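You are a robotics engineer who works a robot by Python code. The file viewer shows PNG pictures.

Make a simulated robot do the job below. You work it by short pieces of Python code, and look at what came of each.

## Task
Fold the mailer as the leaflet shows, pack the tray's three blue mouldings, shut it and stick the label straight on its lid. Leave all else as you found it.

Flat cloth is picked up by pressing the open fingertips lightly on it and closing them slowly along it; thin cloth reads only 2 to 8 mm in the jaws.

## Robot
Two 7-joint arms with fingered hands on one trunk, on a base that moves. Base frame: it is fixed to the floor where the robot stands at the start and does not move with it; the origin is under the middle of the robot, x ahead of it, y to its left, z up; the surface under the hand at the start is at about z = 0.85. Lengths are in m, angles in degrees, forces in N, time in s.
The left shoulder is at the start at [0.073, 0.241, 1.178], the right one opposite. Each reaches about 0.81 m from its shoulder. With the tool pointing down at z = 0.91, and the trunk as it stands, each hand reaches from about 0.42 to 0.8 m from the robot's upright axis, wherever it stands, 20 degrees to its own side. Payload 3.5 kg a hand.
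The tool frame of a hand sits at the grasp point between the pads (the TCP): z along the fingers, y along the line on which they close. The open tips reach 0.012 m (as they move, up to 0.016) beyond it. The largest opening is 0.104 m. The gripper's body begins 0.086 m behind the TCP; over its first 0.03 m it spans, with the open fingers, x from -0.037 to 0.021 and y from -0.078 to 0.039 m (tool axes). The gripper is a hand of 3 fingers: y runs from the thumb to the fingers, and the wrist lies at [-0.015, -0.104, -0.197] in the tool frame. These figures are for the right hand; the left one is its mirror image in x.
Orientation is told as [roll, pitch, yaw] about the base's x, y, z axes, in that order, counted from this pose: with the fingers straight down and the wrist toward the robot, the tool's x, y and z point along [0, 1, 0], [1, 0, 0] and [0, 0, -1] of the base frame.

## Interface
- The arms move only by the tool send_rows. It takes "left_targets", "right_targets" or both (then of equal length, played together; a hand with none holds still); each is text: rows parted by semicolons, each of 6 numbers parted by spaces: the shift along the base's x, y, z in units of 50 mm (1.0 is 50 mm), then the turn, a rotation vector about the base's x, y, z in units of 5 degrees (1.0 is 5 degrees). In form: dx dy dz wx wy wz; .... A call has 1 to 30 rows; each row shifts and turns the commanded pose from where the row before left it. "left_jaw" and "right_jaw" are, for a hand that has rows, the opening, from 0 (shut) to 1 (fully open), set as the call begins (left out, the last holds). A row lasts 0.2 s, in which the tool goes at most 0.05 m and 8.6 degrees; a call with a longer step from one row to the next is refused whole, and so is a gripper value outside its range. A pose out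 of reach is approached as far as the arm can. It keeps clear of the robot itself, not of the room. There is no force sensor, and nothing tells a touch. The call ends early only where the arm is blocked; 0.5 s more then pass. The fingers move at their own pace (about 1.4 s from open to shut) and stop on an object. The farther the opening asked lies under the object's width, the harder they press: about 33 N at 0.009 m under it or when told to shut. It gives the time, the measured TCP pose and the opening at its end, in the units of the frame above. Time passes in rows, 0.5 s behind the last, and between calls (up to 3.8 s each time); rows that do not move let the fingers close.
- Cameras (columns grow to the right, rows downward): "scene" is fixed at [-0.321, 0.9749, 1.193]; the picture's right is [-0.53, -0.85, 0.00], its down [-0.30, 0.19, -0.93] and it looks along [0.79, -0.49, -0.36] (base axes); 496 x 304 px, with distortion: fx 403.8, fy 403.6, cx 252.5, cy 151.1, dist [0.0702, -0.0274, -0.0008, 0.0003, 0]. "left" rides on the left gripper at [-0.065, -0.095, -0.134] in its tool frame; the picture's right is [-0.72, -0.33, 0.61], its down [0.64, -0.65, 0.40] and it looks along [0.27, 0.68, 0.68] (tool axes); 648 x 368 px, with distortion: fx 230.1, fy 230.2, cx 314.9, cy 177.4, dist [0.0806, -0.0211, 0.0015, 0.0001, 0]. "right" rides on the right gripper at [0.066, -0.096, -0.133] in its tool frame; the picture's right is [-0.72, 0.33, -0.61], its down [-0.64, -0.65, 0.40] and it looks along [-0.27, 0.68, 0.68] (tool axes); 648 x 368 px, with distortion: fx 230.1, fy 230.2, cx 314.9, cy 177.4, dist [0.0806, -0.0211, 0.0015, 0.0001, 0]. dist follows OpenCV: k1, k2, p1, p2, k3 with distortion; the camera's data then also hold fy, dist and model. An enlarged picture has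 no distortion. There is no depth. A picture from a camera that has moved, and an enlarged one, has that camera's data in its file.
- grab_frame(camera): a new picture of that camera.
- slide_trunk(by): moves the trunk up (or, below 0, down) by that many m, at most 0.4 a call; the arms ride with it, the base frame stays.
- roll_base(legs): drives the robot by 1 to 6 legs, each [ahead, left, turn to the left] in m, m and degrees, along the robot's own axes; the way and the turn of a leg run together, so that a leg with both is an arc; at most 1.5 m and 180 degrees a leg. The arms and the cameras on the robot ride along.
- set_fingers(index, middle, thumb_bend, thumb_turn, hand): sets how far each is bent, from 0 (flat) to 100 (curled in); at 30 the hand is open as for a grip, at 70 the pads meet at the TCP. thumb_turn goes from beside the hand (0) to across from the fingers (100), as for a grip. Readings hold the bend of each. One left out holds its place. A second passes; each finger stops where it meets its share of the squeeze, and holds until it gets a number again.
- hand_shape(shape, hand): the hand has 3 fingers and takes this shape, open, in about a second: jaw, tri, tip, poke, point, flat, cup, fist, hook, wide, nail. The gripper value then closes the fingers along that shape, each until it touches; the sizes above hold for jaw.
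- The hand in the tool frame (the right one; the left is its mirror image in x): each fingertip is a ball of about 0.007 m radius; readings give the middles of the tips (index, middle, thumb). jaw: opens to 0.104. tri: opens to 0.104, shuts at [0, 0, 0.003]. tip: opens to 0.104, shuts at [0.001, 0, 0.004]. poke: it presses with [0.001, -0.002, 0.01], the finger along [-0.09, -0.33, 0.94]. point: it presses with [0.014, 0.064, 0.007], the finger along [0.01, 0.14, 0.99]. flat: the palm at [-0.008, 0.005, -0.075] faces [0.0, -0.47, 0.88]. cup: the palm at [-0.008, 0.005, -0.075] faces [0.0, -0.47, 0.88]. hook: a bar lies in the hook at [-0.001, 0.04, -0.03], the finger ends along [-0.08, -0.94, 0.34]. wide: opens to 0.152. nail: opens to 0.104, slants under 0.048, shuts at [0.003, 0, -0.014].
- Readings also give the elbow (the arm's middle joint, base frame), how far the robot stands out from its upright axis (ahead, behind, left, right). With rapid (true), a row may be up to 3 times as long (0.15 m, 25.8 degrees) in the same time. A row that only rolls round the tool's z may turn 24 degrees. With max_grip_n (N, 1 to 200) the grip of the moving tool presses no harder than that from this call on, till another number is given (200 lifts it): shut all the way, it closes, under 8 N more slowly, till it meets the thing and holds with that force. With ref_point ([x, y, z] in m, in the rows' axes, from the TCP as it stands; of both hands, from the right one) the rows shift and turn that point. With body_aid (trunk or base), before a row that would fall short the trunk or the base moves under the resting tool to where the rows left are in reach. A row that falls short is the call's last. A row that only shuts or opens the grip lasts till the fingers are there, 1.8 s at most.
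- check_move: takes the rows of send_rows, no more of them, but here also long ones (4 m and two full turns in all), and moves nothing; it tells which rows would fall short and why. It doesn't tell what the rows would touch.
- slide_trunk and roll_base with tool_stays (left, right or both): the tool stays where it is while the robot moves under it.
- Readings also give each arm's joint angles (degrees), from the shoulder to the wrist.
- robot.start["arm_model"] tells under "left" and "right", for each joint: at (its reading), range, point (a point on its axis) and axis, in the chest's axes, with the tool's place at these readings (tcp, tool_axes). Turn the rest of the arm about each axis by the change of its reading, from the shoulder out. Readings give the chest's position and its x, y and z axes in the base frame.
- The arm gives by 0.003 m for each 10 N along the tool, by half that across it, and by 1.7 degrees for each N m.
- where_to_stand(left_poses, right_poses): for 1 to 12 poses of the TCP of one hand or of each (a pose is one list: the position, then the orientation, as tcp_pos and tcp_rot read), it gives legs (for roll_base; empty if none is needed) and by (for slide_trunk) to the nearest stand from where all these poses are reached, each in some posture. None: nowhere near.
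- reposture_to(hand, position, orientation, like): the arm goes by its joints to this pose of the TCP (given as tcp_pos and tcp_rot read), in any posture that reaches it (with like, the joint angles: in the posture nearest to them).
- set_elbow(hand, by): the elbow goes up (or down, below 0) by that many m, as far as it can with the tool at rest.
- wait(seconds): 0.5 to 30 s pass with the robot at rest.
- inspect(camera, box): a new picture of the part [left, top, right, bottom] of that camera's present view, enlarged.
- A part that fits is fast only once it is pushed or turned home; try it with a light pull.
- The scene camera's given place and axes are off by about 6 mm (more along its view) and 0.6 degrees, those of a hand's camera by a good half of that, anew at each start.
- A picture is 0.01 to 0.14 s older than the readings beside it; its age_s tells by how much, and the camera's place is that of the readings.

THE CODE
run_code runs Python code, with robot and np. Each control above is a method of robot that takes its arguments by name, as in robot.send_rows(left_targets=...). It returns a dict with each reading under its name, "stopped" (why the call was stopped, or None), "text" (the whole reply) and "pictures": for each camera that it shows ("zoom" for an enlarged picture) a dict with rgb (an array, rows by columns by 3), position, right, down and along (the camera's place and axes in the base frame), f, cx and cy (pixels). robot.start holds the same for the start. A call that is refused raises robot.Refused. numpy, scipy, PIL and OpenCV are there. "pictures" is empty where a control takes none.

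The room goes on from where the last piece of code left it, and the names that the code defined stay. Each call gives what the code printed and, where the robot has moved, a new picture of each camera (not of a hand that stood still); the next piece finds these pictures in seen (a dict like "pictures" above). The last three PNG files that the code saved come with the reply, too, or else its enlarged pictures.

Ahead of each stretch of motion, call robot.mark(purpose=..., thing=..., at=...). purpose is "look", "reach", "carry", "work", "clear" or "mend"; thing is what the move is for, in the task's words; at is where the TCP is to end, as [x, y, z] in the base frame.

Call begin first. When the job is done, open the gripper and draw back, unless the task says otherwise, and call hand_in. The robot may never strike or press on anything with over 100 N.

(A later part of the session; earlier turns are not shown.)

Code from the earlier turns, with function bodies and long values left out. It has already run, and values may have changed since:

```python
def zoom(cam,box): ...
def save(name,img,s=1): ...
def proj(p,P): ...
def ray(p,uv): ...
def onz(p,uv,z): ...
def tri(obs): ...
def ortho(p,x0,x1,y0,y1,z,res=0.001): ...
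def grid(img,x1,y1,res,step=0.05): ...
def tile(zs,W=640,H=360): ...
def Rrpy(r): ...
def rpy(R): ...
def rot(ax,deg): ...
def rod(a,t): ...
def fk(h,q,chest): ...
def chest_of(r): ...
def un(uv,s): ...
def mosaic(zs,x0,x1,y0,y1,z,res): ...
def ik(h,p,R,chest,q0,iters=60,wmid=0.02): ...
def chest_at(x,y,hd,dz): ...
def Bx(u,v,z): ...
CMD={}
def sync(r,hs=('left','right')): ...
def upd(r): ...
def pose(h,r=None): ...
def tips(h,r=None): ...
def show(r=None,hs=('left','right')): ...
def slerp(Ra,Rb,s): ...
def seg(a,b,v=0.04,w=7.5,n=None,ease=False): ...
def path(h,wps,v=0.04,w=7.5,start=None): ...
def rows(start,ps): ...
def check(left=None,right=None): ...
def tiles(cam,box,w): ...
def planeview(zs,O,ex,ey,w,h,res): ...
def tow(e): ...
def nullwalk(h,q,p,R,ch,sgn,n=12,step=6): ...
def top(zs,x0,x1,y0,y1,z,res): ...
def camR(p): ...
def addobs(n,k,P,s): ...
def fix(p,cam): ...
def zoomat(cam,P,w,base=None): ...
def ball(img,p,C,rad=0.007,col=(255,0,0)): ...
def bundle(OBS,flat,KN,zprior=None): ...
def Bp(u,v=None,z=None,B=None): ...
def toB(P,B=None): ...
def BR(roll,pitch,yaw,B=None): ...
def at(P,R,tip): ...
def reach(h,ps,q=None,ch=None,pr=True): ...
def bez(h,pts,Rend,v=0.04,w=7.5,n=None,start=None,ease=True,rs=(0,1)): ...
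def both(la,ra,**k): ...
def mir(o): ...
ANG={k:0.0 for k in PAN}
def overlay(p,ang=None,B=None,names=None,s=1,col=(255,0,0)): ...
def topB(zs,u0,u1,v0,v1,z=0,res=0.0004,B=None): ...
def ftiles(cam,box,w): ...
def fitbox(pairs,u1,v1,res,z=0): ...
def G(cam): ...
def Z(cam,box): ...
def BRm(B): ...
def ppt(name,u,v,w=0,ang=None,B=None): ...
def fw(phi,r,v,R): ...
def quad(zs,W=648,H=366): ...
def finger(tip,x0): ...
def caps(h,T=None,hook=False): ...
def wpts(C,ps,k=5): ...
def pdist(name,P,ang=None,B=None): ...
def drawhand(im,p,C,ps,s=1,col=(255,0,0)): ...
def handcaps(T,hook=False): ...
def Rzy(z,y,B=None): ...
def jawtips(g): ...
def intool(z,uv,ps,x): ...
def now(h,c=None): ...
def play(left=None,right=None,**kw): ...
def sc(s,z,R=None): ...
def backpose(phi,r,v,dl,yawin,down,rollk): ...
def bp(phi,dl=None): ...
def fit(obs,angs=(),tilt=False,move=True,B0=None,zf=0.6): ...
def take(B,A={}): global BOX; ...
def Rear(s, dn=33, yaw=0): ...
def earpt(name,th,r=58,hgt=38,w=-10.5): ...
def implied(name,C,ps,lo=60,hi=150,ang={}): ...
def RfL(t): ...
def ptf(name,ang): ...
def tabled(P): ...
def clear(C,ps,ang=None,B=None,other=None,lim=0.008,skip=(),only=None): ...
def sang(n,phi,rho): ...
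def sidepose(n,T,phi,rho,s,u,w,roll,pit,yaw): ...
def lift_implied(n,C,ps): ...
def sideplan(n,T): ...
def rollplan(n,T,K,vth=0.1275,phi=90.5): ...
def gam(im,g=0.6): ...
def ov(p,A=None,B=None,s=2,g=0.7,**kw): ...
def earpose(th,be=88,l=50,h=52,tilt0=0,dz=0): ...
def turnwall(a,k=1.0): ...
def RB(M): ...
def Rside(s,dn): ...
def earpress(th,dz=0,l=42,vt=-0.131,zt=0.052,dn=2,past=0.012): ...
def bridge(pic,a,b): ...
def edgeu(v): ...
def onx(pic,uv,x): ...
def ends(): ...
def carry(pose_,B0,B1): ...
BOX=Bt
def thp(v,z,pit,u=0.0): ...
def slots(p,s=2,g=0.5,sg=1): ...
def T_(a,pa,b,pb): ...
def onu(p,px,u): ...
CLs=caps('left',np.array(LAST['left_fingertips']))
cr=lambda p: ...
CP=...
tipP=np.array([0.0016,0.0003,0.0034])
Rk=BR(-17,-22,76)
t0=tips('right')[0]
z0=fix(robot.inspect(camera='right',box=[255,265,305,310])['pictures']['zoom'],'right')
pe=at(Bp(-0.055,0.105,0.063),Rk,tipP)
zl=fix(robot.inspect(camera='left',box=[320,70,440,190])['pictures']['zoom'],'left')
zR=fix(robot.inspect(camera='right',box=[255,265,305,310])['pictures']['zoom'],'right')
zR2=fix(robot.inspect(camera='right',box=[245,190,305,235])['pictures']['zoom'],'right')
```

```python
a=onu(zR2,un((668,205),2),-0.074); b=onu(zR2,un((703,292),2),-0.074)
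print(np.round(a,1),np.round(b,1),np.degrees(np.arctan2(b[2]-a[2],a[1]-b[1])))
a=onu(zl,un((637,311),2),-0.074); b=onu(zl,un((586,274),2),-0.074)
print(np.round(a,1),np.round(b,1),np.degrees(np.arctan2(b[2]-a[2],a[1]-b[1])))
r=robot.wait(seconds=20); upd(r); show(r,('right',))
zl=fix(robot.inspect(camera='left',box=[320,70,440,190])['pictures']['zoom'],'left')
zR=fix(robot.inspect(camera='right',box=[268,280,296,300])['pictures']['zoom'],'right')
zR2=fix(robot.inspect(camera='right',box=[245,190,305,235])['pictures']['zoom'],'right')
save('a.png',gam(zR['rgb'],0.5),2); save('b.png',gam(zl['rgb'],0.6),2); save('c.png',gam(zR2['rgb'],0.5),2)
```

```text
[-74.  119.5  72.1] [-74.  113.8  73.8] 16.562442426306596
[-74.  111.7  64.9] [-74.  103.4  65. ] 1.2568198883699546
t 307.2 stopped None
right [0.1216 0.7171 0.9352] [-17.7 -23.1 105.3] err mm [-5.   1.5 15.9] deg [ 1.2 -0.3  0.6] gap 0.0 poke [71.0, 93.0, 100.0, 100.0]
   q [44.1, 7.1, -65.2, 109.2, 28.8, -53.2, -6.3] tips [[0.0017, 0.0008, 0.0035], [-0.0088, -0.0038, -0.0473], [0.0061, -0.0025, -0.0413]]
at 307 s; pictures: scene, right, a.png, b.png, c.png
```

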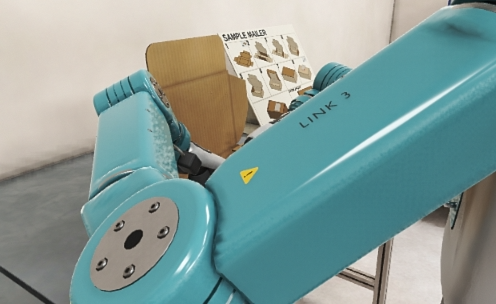

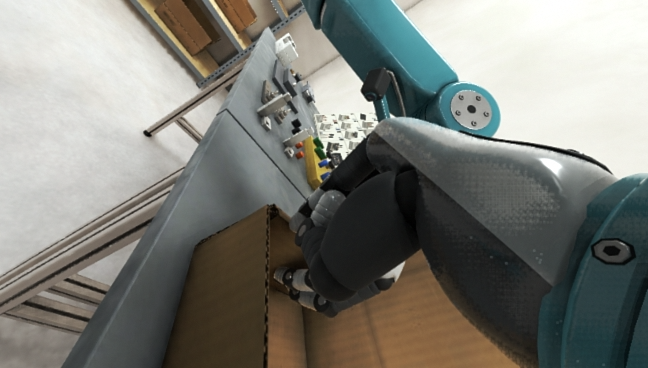

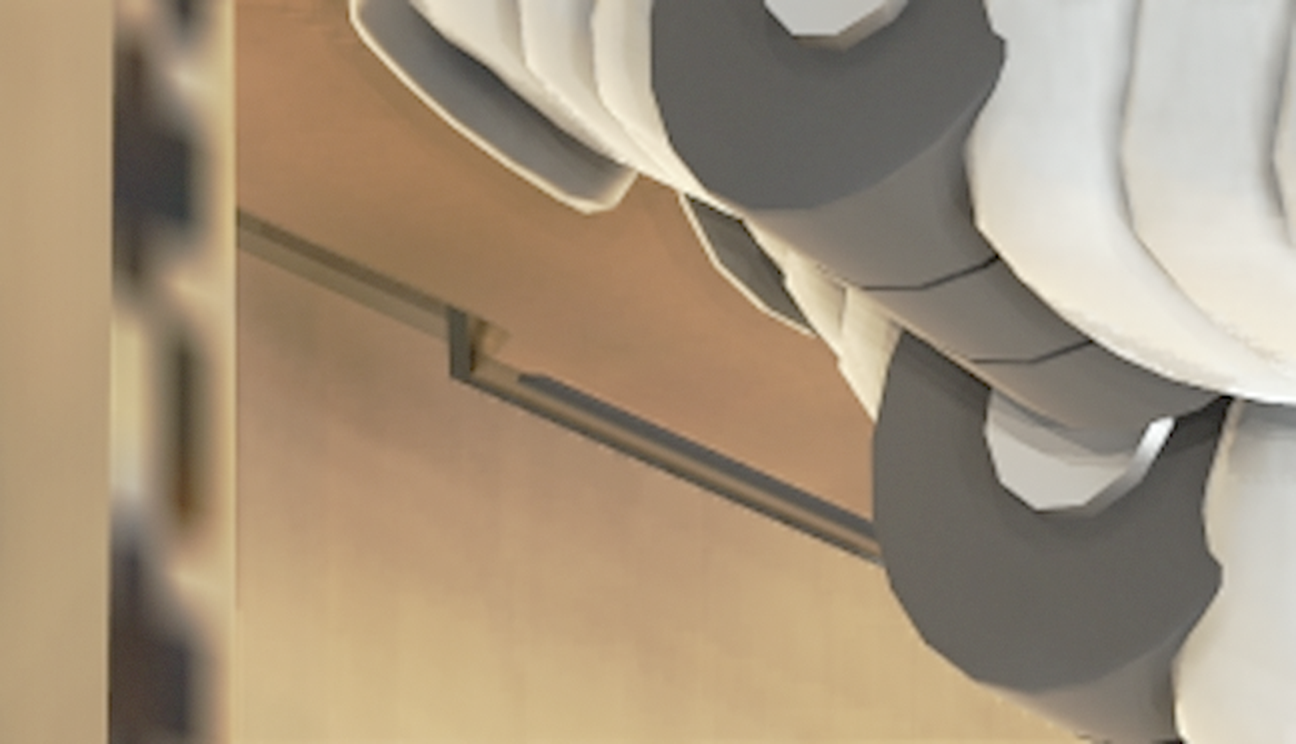

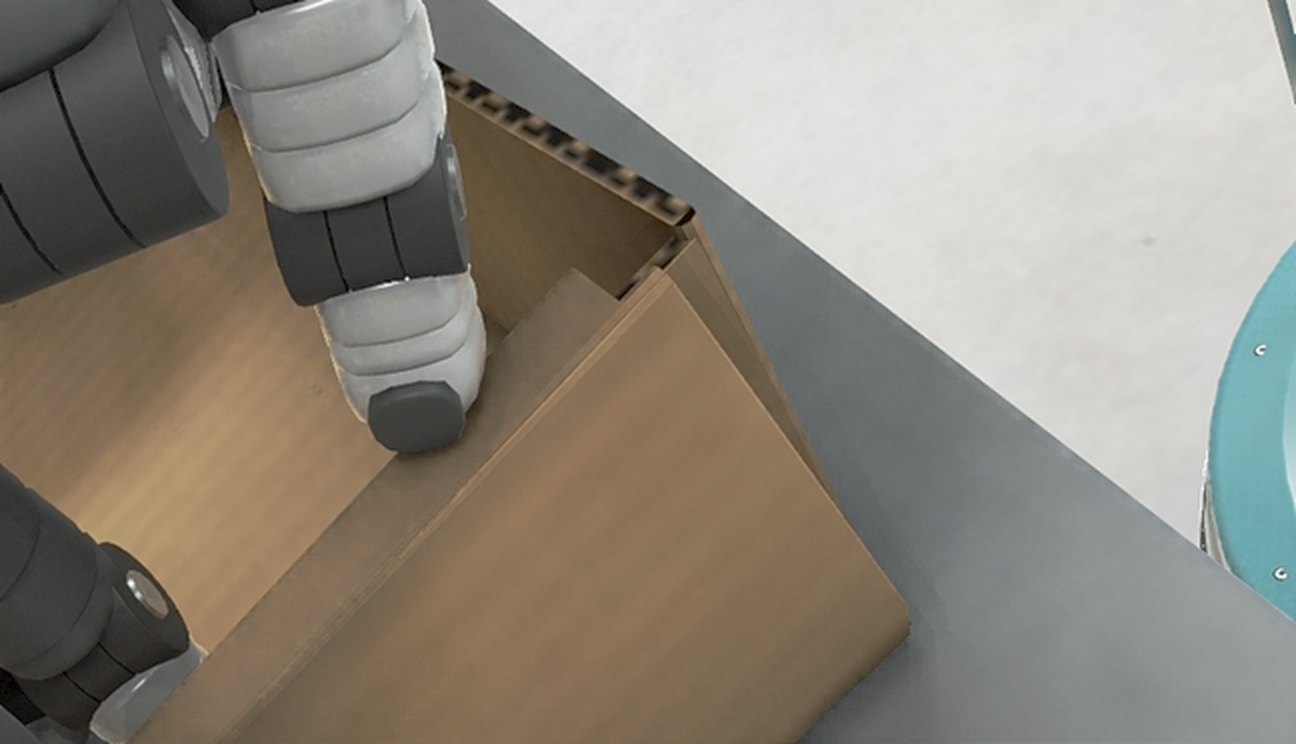

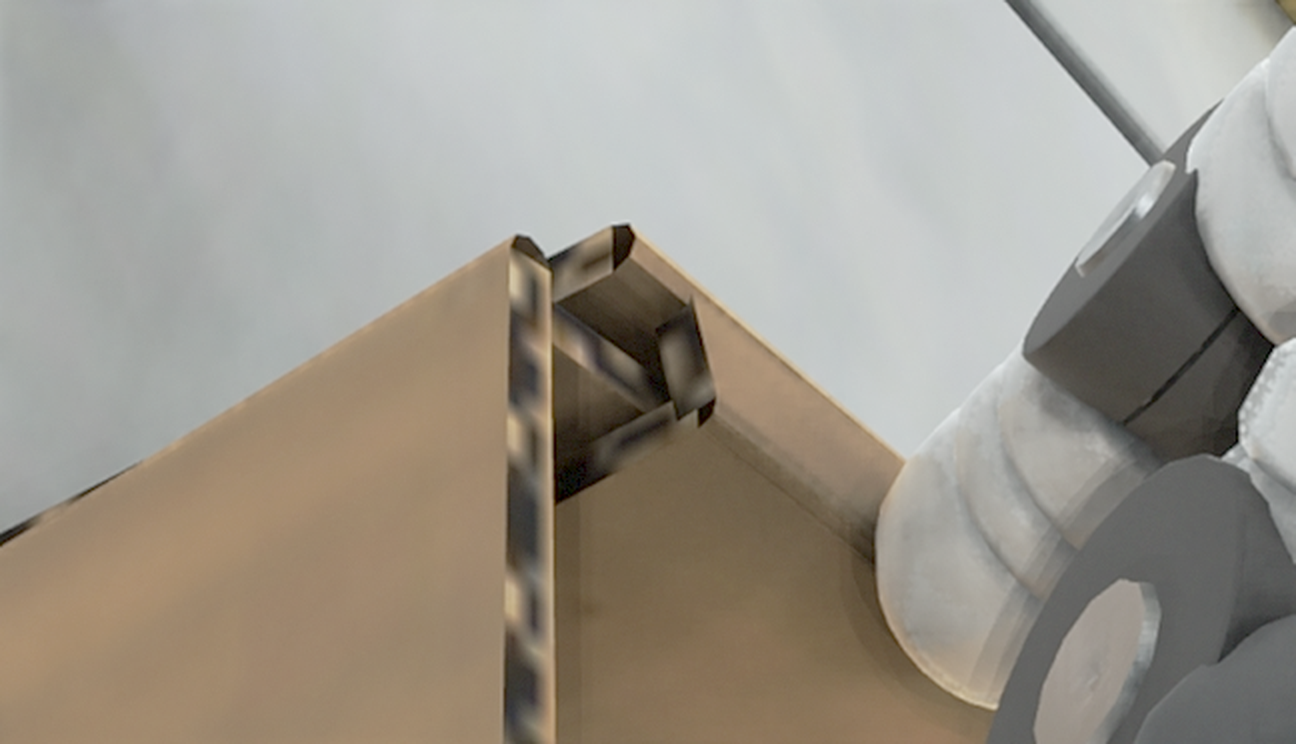

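```python
a=onu(zR2,un((692,298),2),-0.074); b=onu(zR2,un((714,400),2),-0.074)
print(np.round(a,1),np.round(b,1),np.degrees(np.arctan2(b[2]-a[2],a[1]-b[1])))
r=robot.wait(seconds=20); upd(r); show(r,('right',))
zl=fix(robot.inspect(camera='left',box=[320,70,440,190])['pictures']['zoom'],'left')
zR=fix(robot.inspect(camera='right',box=[268,280,296,300])['pictures']['zoom'],'right')
zR2=fix(robot.inspect(camera='right',box=[245,190,305,235])['pictures']['zoom'],'right')
save('a.png',gam(zR['rgb'],0.5),2); save('b.png',gam(zl['rgb'],0.6),2); save('c.png',gam(zR2['rgb'],0.5),2)
```

```text
[-74.  118.8  72.9] [-74.  112.7  73.9] 9.500631461604186
t 327.2 stopped None
right [0.1227 0.7163 0.9346] [-17.5 -23.  105.1] err mm [-3.9  0.7 15.3] deg [ 1.1 -0.2  0.5] gap 0.0 poke [68.0, 93.0, 100.0, 100.0]
   q [44.1, 7.3, -65.3, 109.1, 28.8, -53.1, -6.4] tips [[0.002, 0.0037, 0.0041], [-0.0088, -0.0038, -0.0473], [0.0061, -0.0025, -0.0413]]
at 327 s; pictures: scene, a.png, b.png, c.png
```

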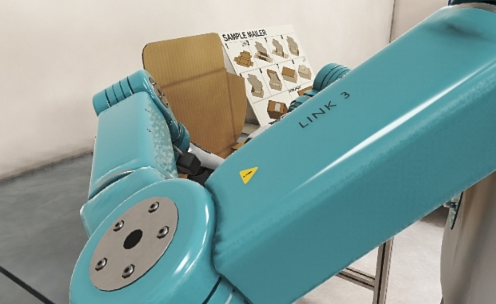

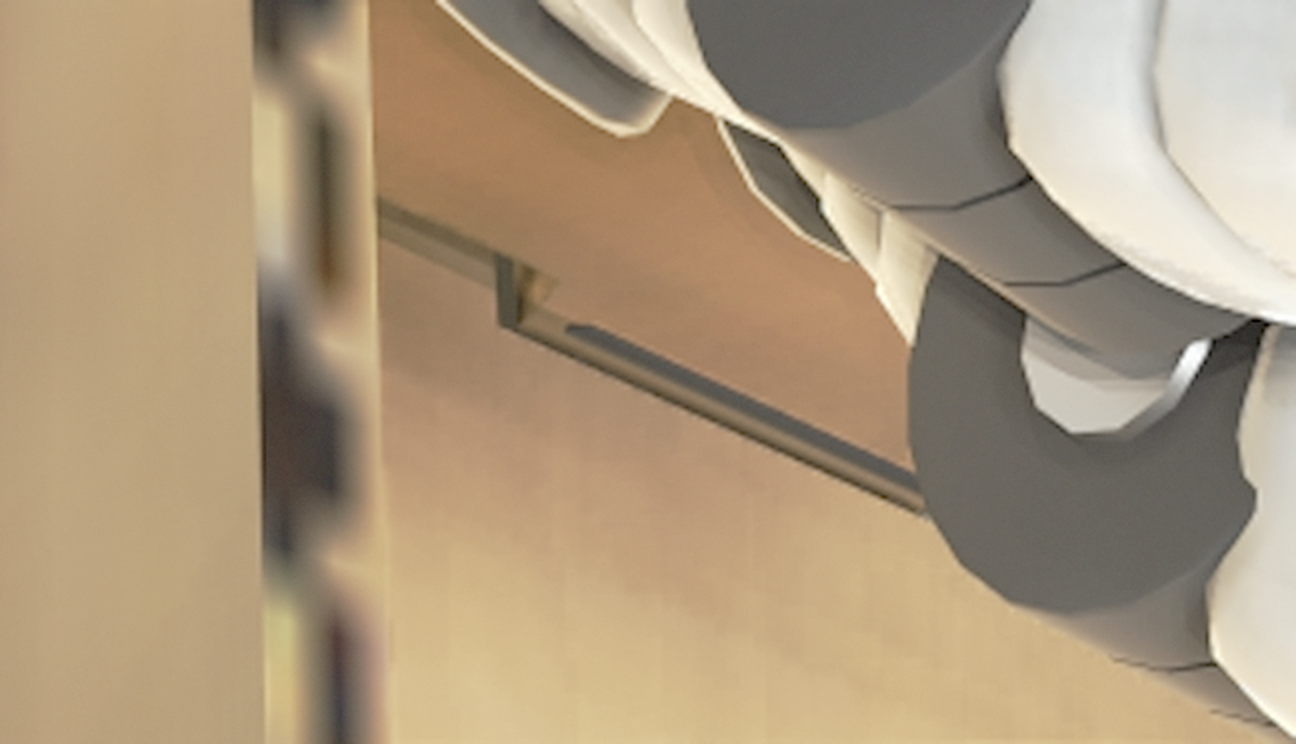

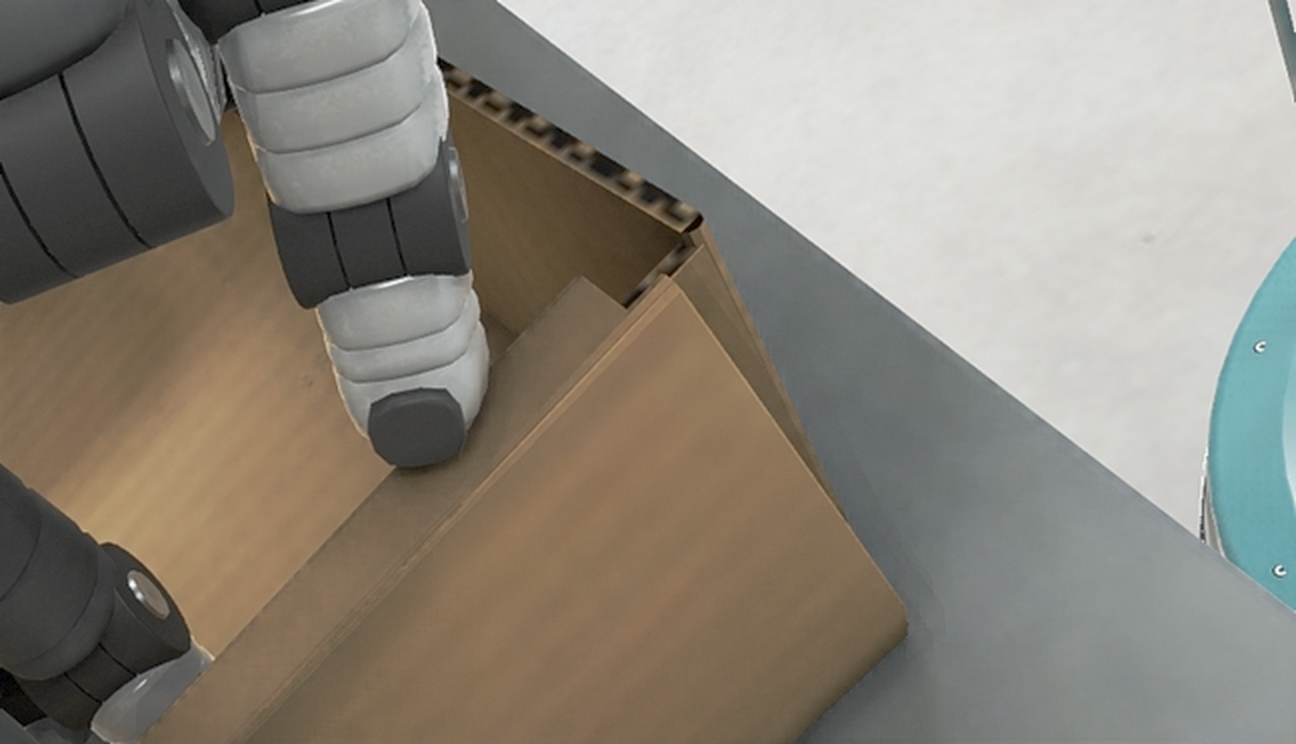

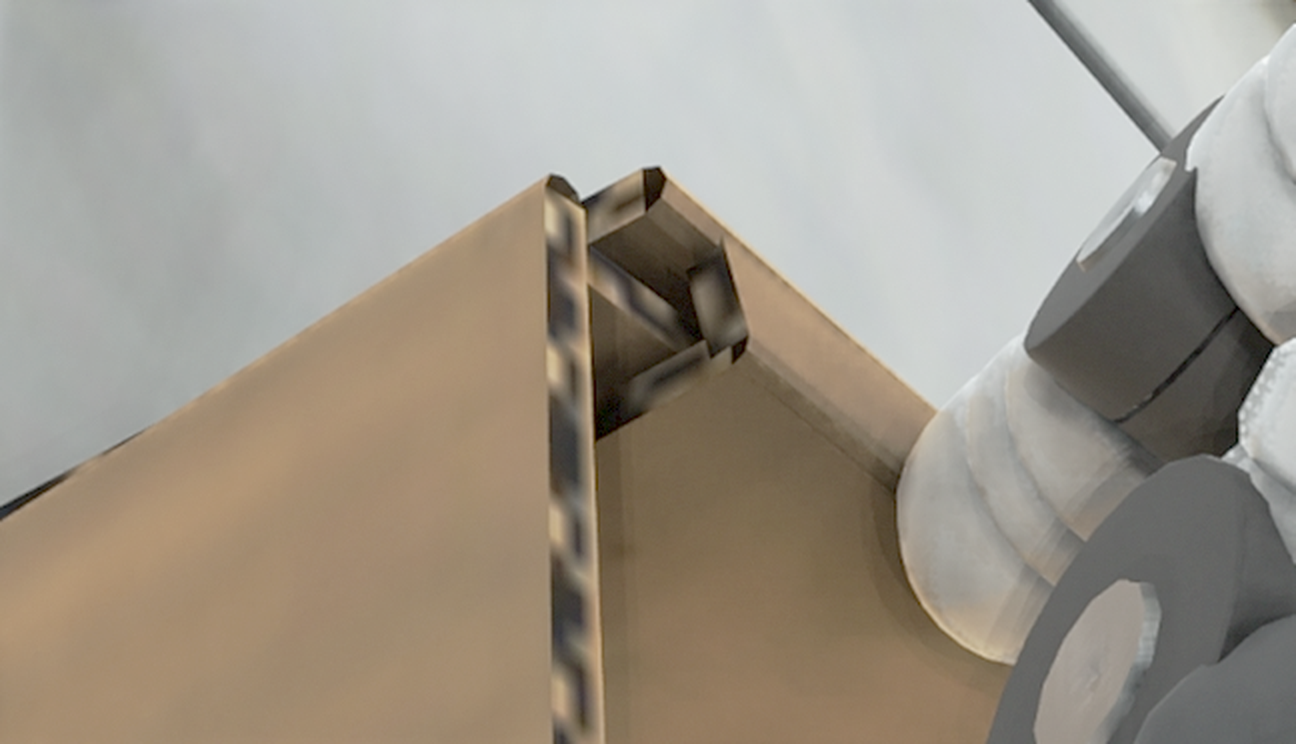

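```python
r=play(left=[CMD['left']],left_jaw=0.2)
r=robot.wait(seconds=10); upd(r); show(r,('right',))
zl=fix(robot.inspect(camera='left',box=[320,70,440,190])['pictures']['zoom'],'left')
zR=fix(robot.inspect(camera='right',box=[262,275,302,305])['pictures']['zoom'],'right')
zR2=fix(robot.inspect(camera='right',box=[245,190,305,235])['pictures']['zoom'],'right')
save('a.png',gam(zR['rgb'],0.5),2); save('b.png',gam(zl['rgb'],0.6),2); save('c.png',gam(zR2['rgb'],0.5),2)
```

```text
t 329.5 stopped None
left [0.1686 0.75   0.8838] [  0.1   0.6 -67. ] err mm [-1.4  0.2 -2.2] deg [ 0.6  0.1 -0.1] gap 0.0193 jaw [62.0, 62.0, 63.0, 100.0]
   q [46.1, 43.8, -42.9, 100.0, 84.9, -77.3, -50.9] tips [[-0.005, 0.0171, 0.0035], [0.0109, 0.0174, 0.004], [0.0005, -0.0192, 0.0032]]
t 339.5 stopped None
right [0.123  0.7158 0.9346] [-17.7 -23.  105. ] err mm [-3.6  0.2 15.3] deg [ 1.1 -0.4  0.4] gap 0.0 poke [68.0, 93.0, 100.0, 100.0]
   q [44.1, 7.2, -65.2, 109.0, 28.7, -53.0, -6.4] tips [[0.002, 0.0037, 0.0041], [-0.0088, -0.0038, -0.0473], [0.0061, -0.0025, -0.0413]]
at 340 s; pictures: scene, left, a.png, b.png, c.png
```

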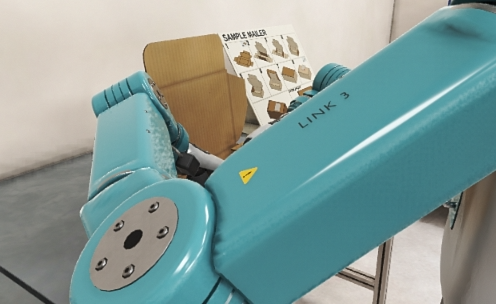

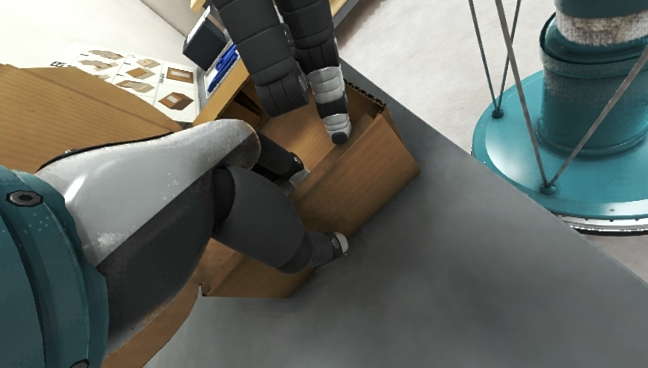

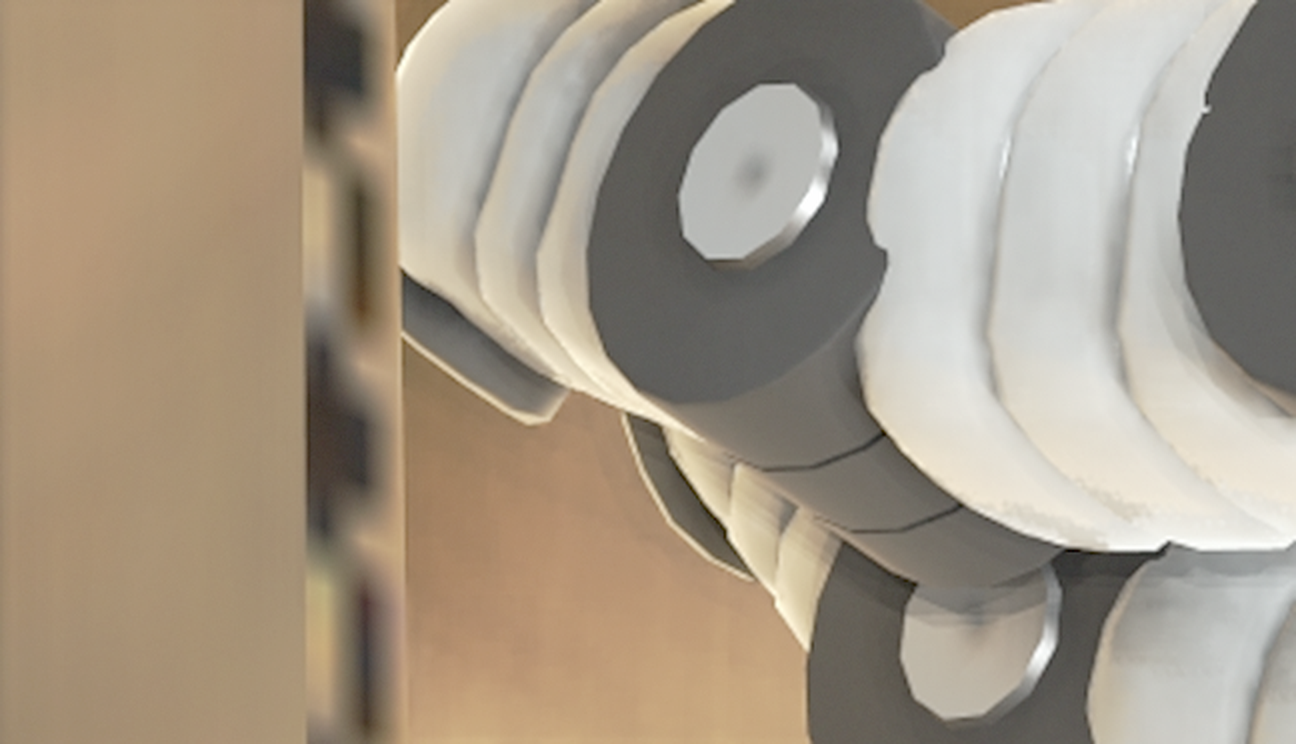

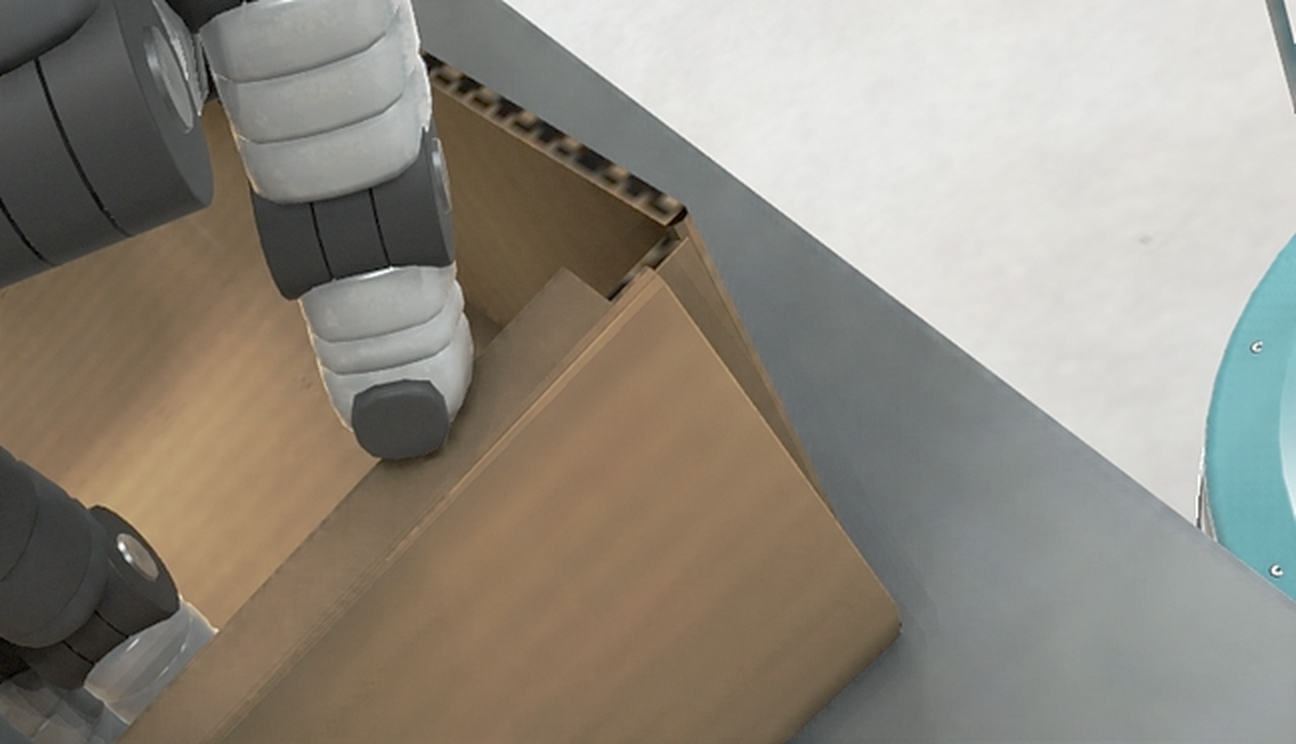

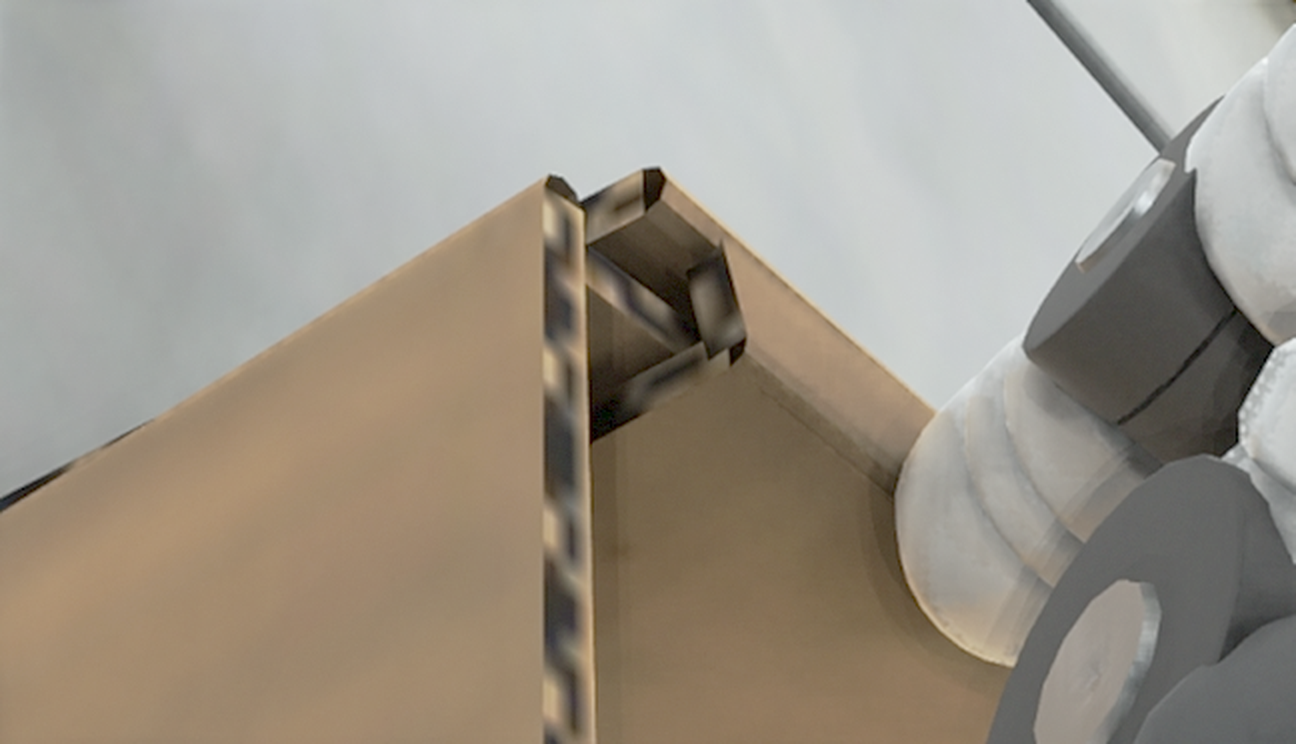

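```python
hovR=(Bp(-0.005,-0.112,0.105),BR(0,-10,90))
p0=CMD['right'][0]
PR=[(p0+np.array([0,0,0.012]),Rk)]
PR+=bez('right',[p0+np.array([-0.005,-0.01,0.06]),Bp(-0.05,-0.03,0.125),hovR[0]],hovR[1],n=8,rs=(0.3,1),start=PR[0])
for p in PR: print(np.round(toB(p[0],BOX)*1000),clear(CP,p,ANG,BOX,other=(CLs,pose('left')),lim=0.008))
print(robot.check_move(right_targets=rows(CMD['right'],PR))['text'])
robot.mark(purpose='reach',thing='mailer: right end wall',at=list(np.round(hovR[0],3)))
r=play(right=PR)
r=robot.hand_shape(shape='jaw',hand='right'); upd(r)
z4=fix(robot.inspect(camera='right',box=[270,105,330,165])['pictures']['zoom'],'right')
zL=fix(robot.inspect(camera='left',box=[200,0,520,330])['pictures']['zoom'],'left')
zR=fix(robot.inspect(camera='right',box=[150,40,450,350])['pictures']['zoom'],'right')
save('a.png',gam(z4['rgb'],0.55),2); save('b.png',ov(zL),1); save('c.png',ov(zR),1)
```

```text
[-55. 103.  78.] {'index3-feL': -0.4, 'index3-outL': -2.4, 'index2-brL': 7.1, 'index3-brL': -5.0, 'index3-inL': -3.8}
[-57.  99.  89.] {'index3-brL': 5.6, 'index3-inL': 7.0}
[-58.  86. 102.] {}
[-56.  60. 112.] {}
[-50.  24. 117.] {}
[-41. -18. 118.] {}
[-29. -58. 115.] {}
[-16. -90. 110.] {}
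[  -5. -112.  105.] {}
every row is in reach
right fingertips at the last pose, as now bent (base frame): [[0.27, 0.553, 0.957], [0.287, 0.544, 1.006], [0.273, 0.539, 1.0]]
t 341.8 stopped None
right [0.2743 0.5493 0.9597] [ -0.3 -10.  118.6] err mm [ 1.5 -0.6  1.7] deg [ 0.1 -0.3  0.2] gap 0.0 poke [71.0, 93.0, 100.0, 100.0]
   q [62.4, 28.2, -52.5, 91.1, 93.6, -75.3, -48.6] tips [[0.0012, -0.0005, 0.0025], [-0.0088, -0.0038, -0.0473], [0.0061, -0.0025, -0.0413]]
at 343 s; pictures: scene, right, a.png, b.png, c.png
```

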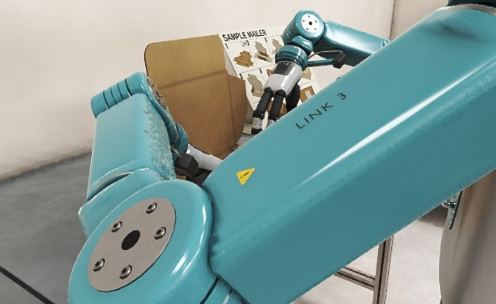

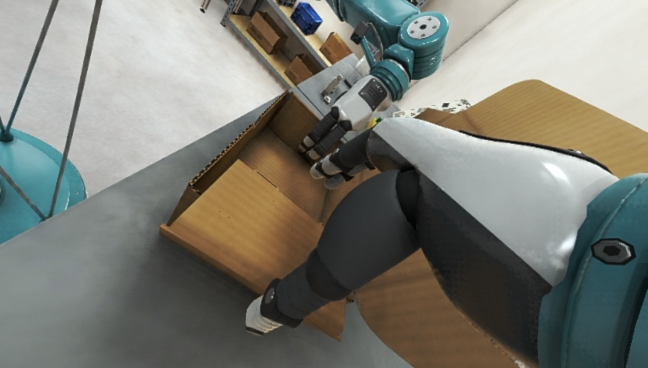

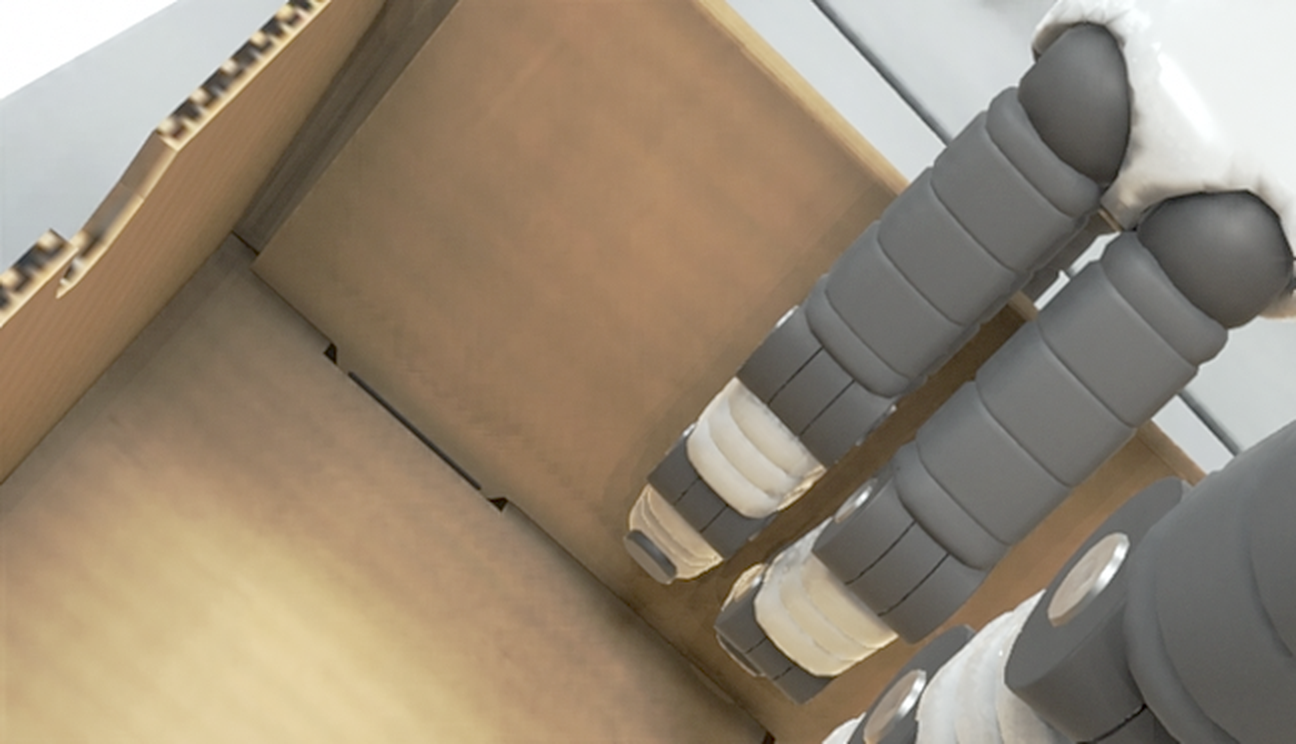

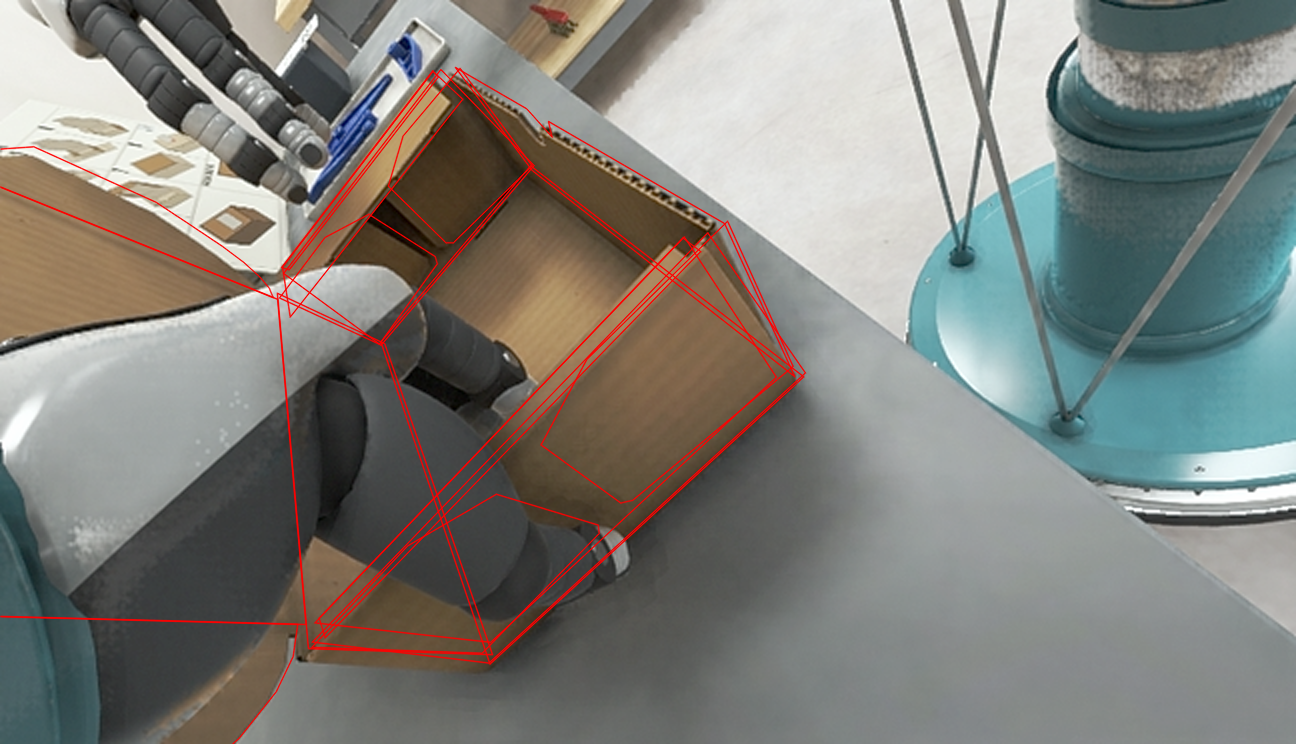

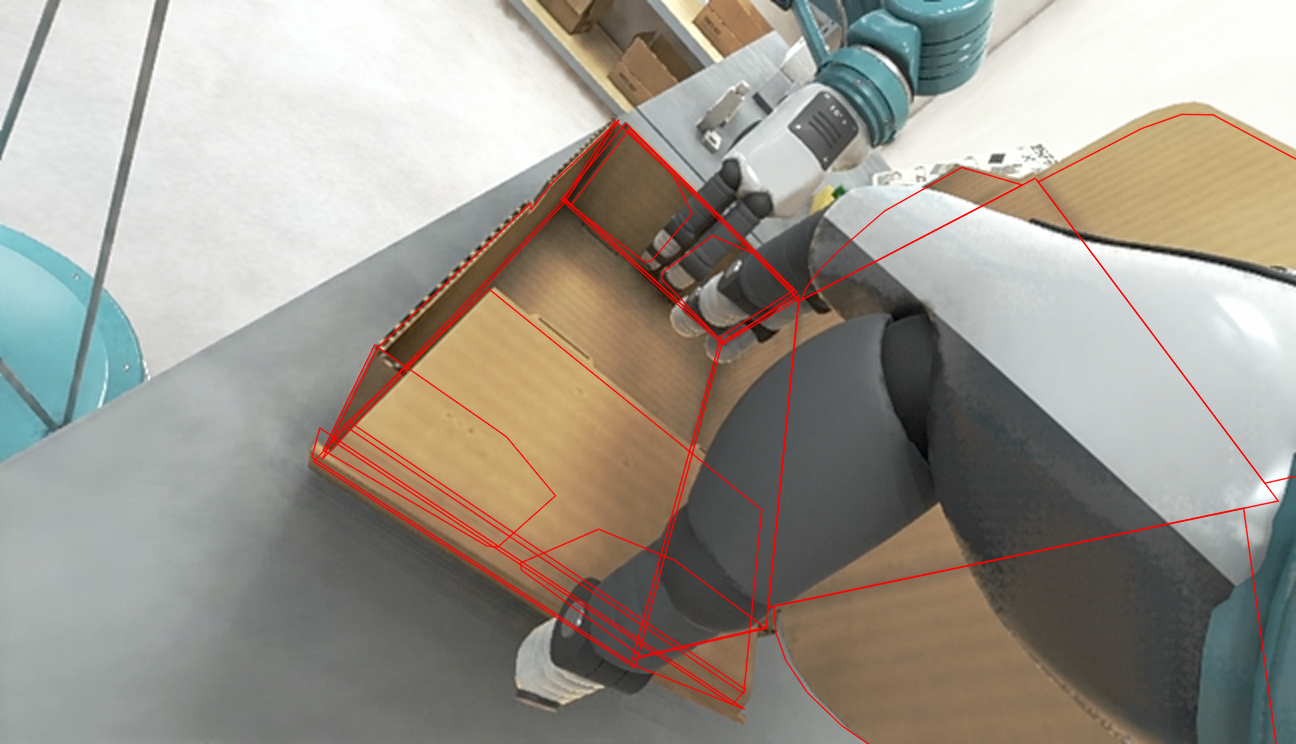

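```python
TJ=jawtips(0.048)
K=[thp(-160,65,-22),thp(-150,60,-22),thp(-139,59,-21),thp(-128,58,-20)]
PR=bez('right',[K[0][0]+np.array([0,0,0.03]),K[0][0]],K[0][1],n=5)+K[1:]
AA=[(69,109)]*5+[(73,109),(82,109),(90,109)]
for p,a in zip(PR,AA):
    A=dict(ANG); A.update(sang('R',*a))
    print([np.round(toB(p[0]+p[1]@t,BOX)*1000).tolist() for t in TJ[1:]],clear(caps('right',TJ),p,A,BOX,lim=0.004))
robot.mark(purpose='work',thing='mailer: right outer wall upright',at=list(np.round(K[-1][0],3)))
r=play(right=PR,left=[CMD['left']]*len(PR),right_jaw=0.46,left_jaw=0.0,max_grip_n=200)
print([np.round(toB(t,BOX)*1000,1) for t in tips('right')])
ANG.update(sang('R',90,110))
zL=fix(robot.inspect(camera='left',box=[220,10,380,170])['pictures']['zoom'],'left')
zR=fix(robot.inspect(camera='right',box=[130,60,450,350])['pictures']['zoom'],'right')
save('b.png',ov(zL,g=0.5),1); save('c.png',ov(zR),1)
```

```text
[[7.0, -85.0, 108.0], [-4.0, -148.0, 96.0]] {}
[[9.0, -91.0, 108.0], [-2.0, -154.0, 93.0]] {}
[[10.0, -96.0, 103.0], [-1.0, -158.0, 85.0]] {}
[[11.0, -99.0, 95.0], [-0.0, -160.0, 74.0]] {}
[[11.0, -100.0, 88.0], [0.0, -160.0, 65.0]] {}
[[11.0, -90.0, 83.0], [-0.0, -150.0, 60.0]] {'thumb3-outR': 2.8, 'index3-inR': 2.3, 'middle3-inR': 1.7}
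[[11.0, -78.0, 81.0], [-0.0, -139.0, 59.0]] {'thumb3-outR': 2.6}
[[11.0, -67.0, 79.0], [-0.0, -128.0, 58.0]] {'thumb3-outR': 0.2}
t 346.4 stopped None
left [0.1689 0.7496 0.8834] [  0.    0.5 -66.8] err mm [-1.1 -0.2 -2.6] deg [0.5 0.2 0.1] gap 0.0002 jaw [69.0, 70.0, 68.0, 100.0]
   q [45.9, 43.9, -42.9, 100.5, 84.9, -77.2, -50.4] tips [[-0.0063, 0.0072, 0.005], [0.0088, 0.0058, 0.0029], [-0.0004, -0.0113, 0.0025]]
right [0.2709 0.565  0.9254] [ -0.6 -20.  118.7] err mm [-0.1  1.3  0.6] deg [ 0.3 -0.5  0.1] gap 0.0484 jaw [52.0, 52.0, 52.0, 100.0]
   q [54.7, 26.4, -48.8, 85.4, 98.1, -70.1, -60.2] tips [[0.0063, 0.0293, 0.004], [-0.0106, 0.0299, 0.0029], [0.0, -0.0334, 0.0027]]
[array([ -5.9, -68.9,  78.6]), array([ 11. , -68.7,  80. ]), array([   0.7, -128.3,   58.4])]
at 346 s; pictures: scene, right, left, b.png, c.png
```

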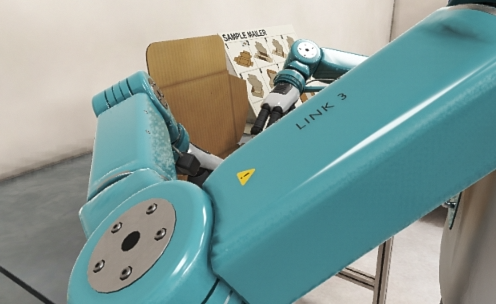

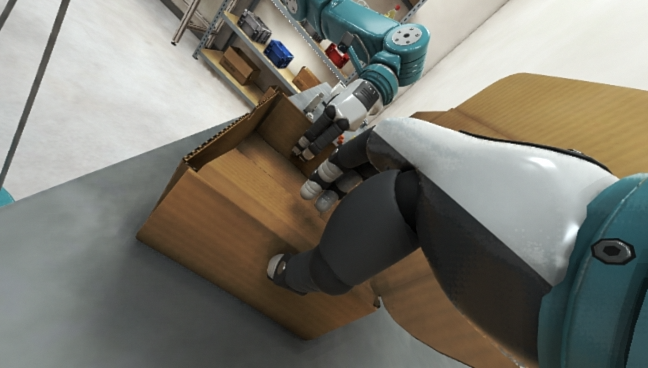

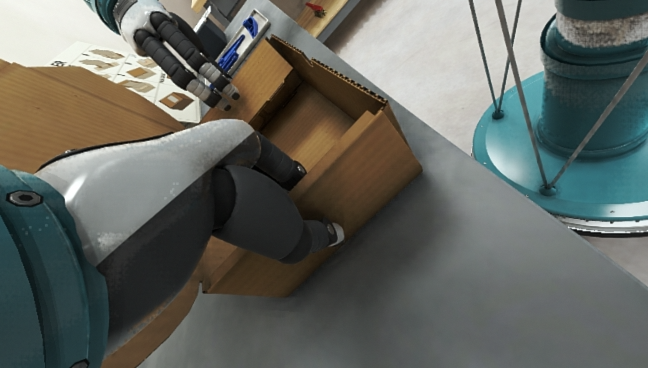

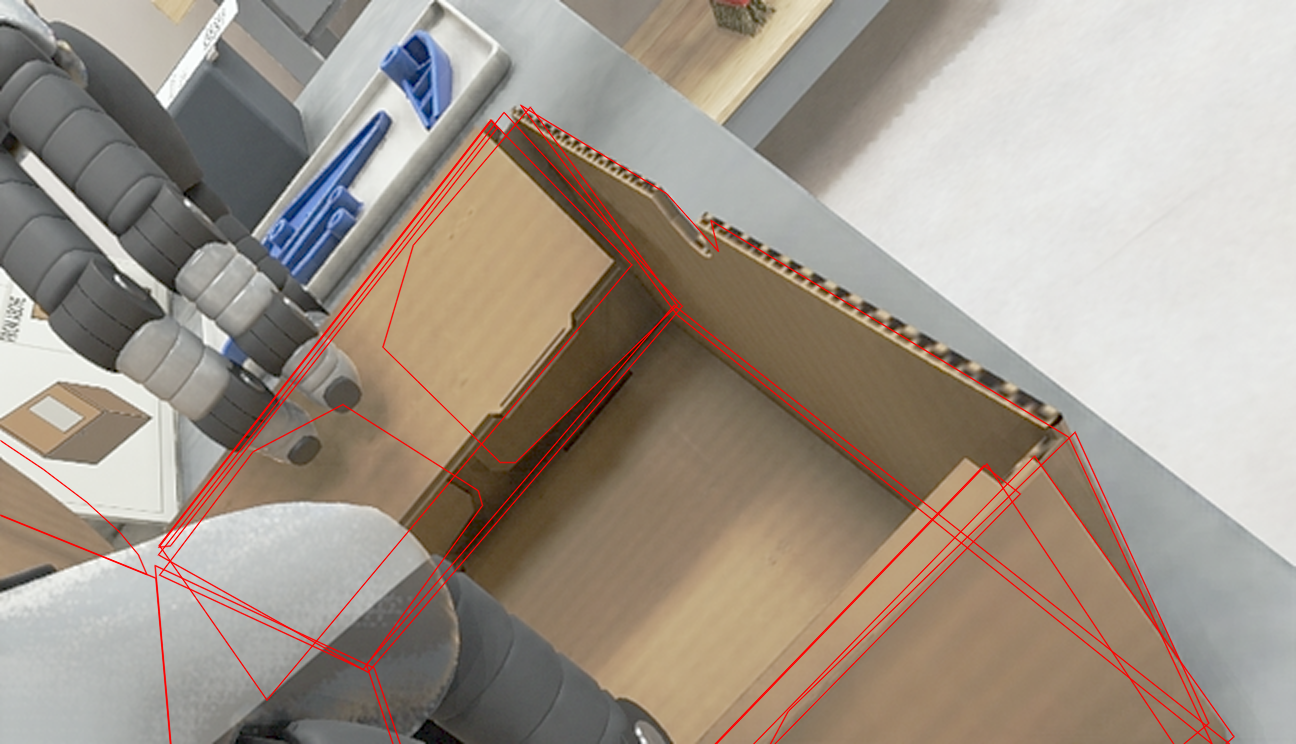

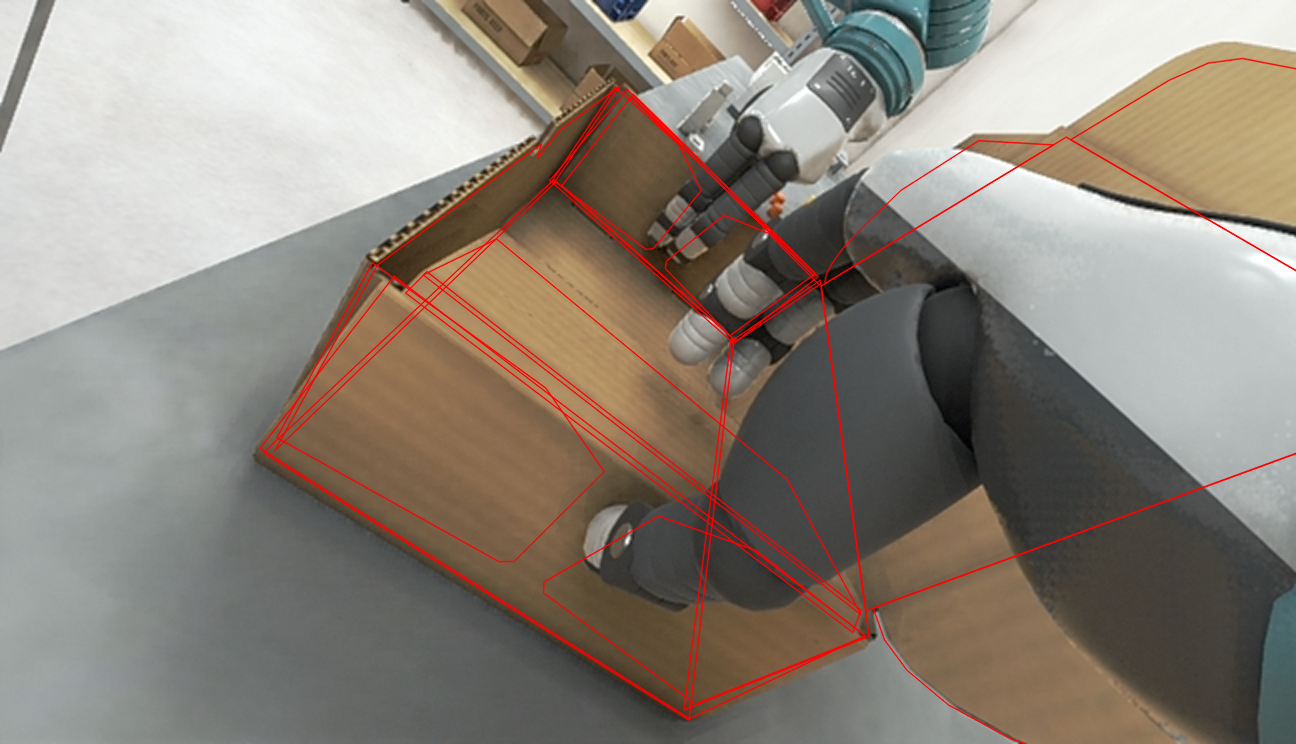

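```python
K=[thp(-127,58,-13),thp(-127,58,-6),thp(-127.5,57,1),thp(-128.5,56,8)]
robot.mark(purpose='work',thing='mailer: right inner panel',at=list(np.round(K[-1][0],3)))
r=play(right=K)
print([np.round(toB(t,BOX)*1000,1) for t in tips('right')])
ANG.update(sang('R',90,132))
zL=fix(robot.inspect(camera='left',box=[220,10,380,170])['pictures']['zoom'],'left')
zR=fix(robot.inspect(camera='right',box=[130,60,450,350])['pictures']['zoom'],'right')
save('b.png',ov(zL,g=0.5),1); save('c.png',ov(zR),1)
```

```text
t 347.8 stopped None
right [0.2692 0.5672 0.9087] [ -0.1   8.2 118.5] err mm [-0.6  1.2  1.2] deg [-0.1 -0.2  0.1] gap 0.0464 jaw [52.0, 51.0, 54.0, 100.0]
   q [67.1, 19.4, -63.4, 86.3, 78.6, -79.7, -40.0] tips [[0.0063, 0.0293, 0.004], [-0.0102, 0.0321, 0.004], [0.0, -0.03, 0.0036]]
[array([ -6.3, -66.6,  47.6]), array([ 10.2, -63.8,  47.2]), array([   0.1, -125.3,   56.4])]
at 348 s; pictures: scene, right, b.png, c.png
```

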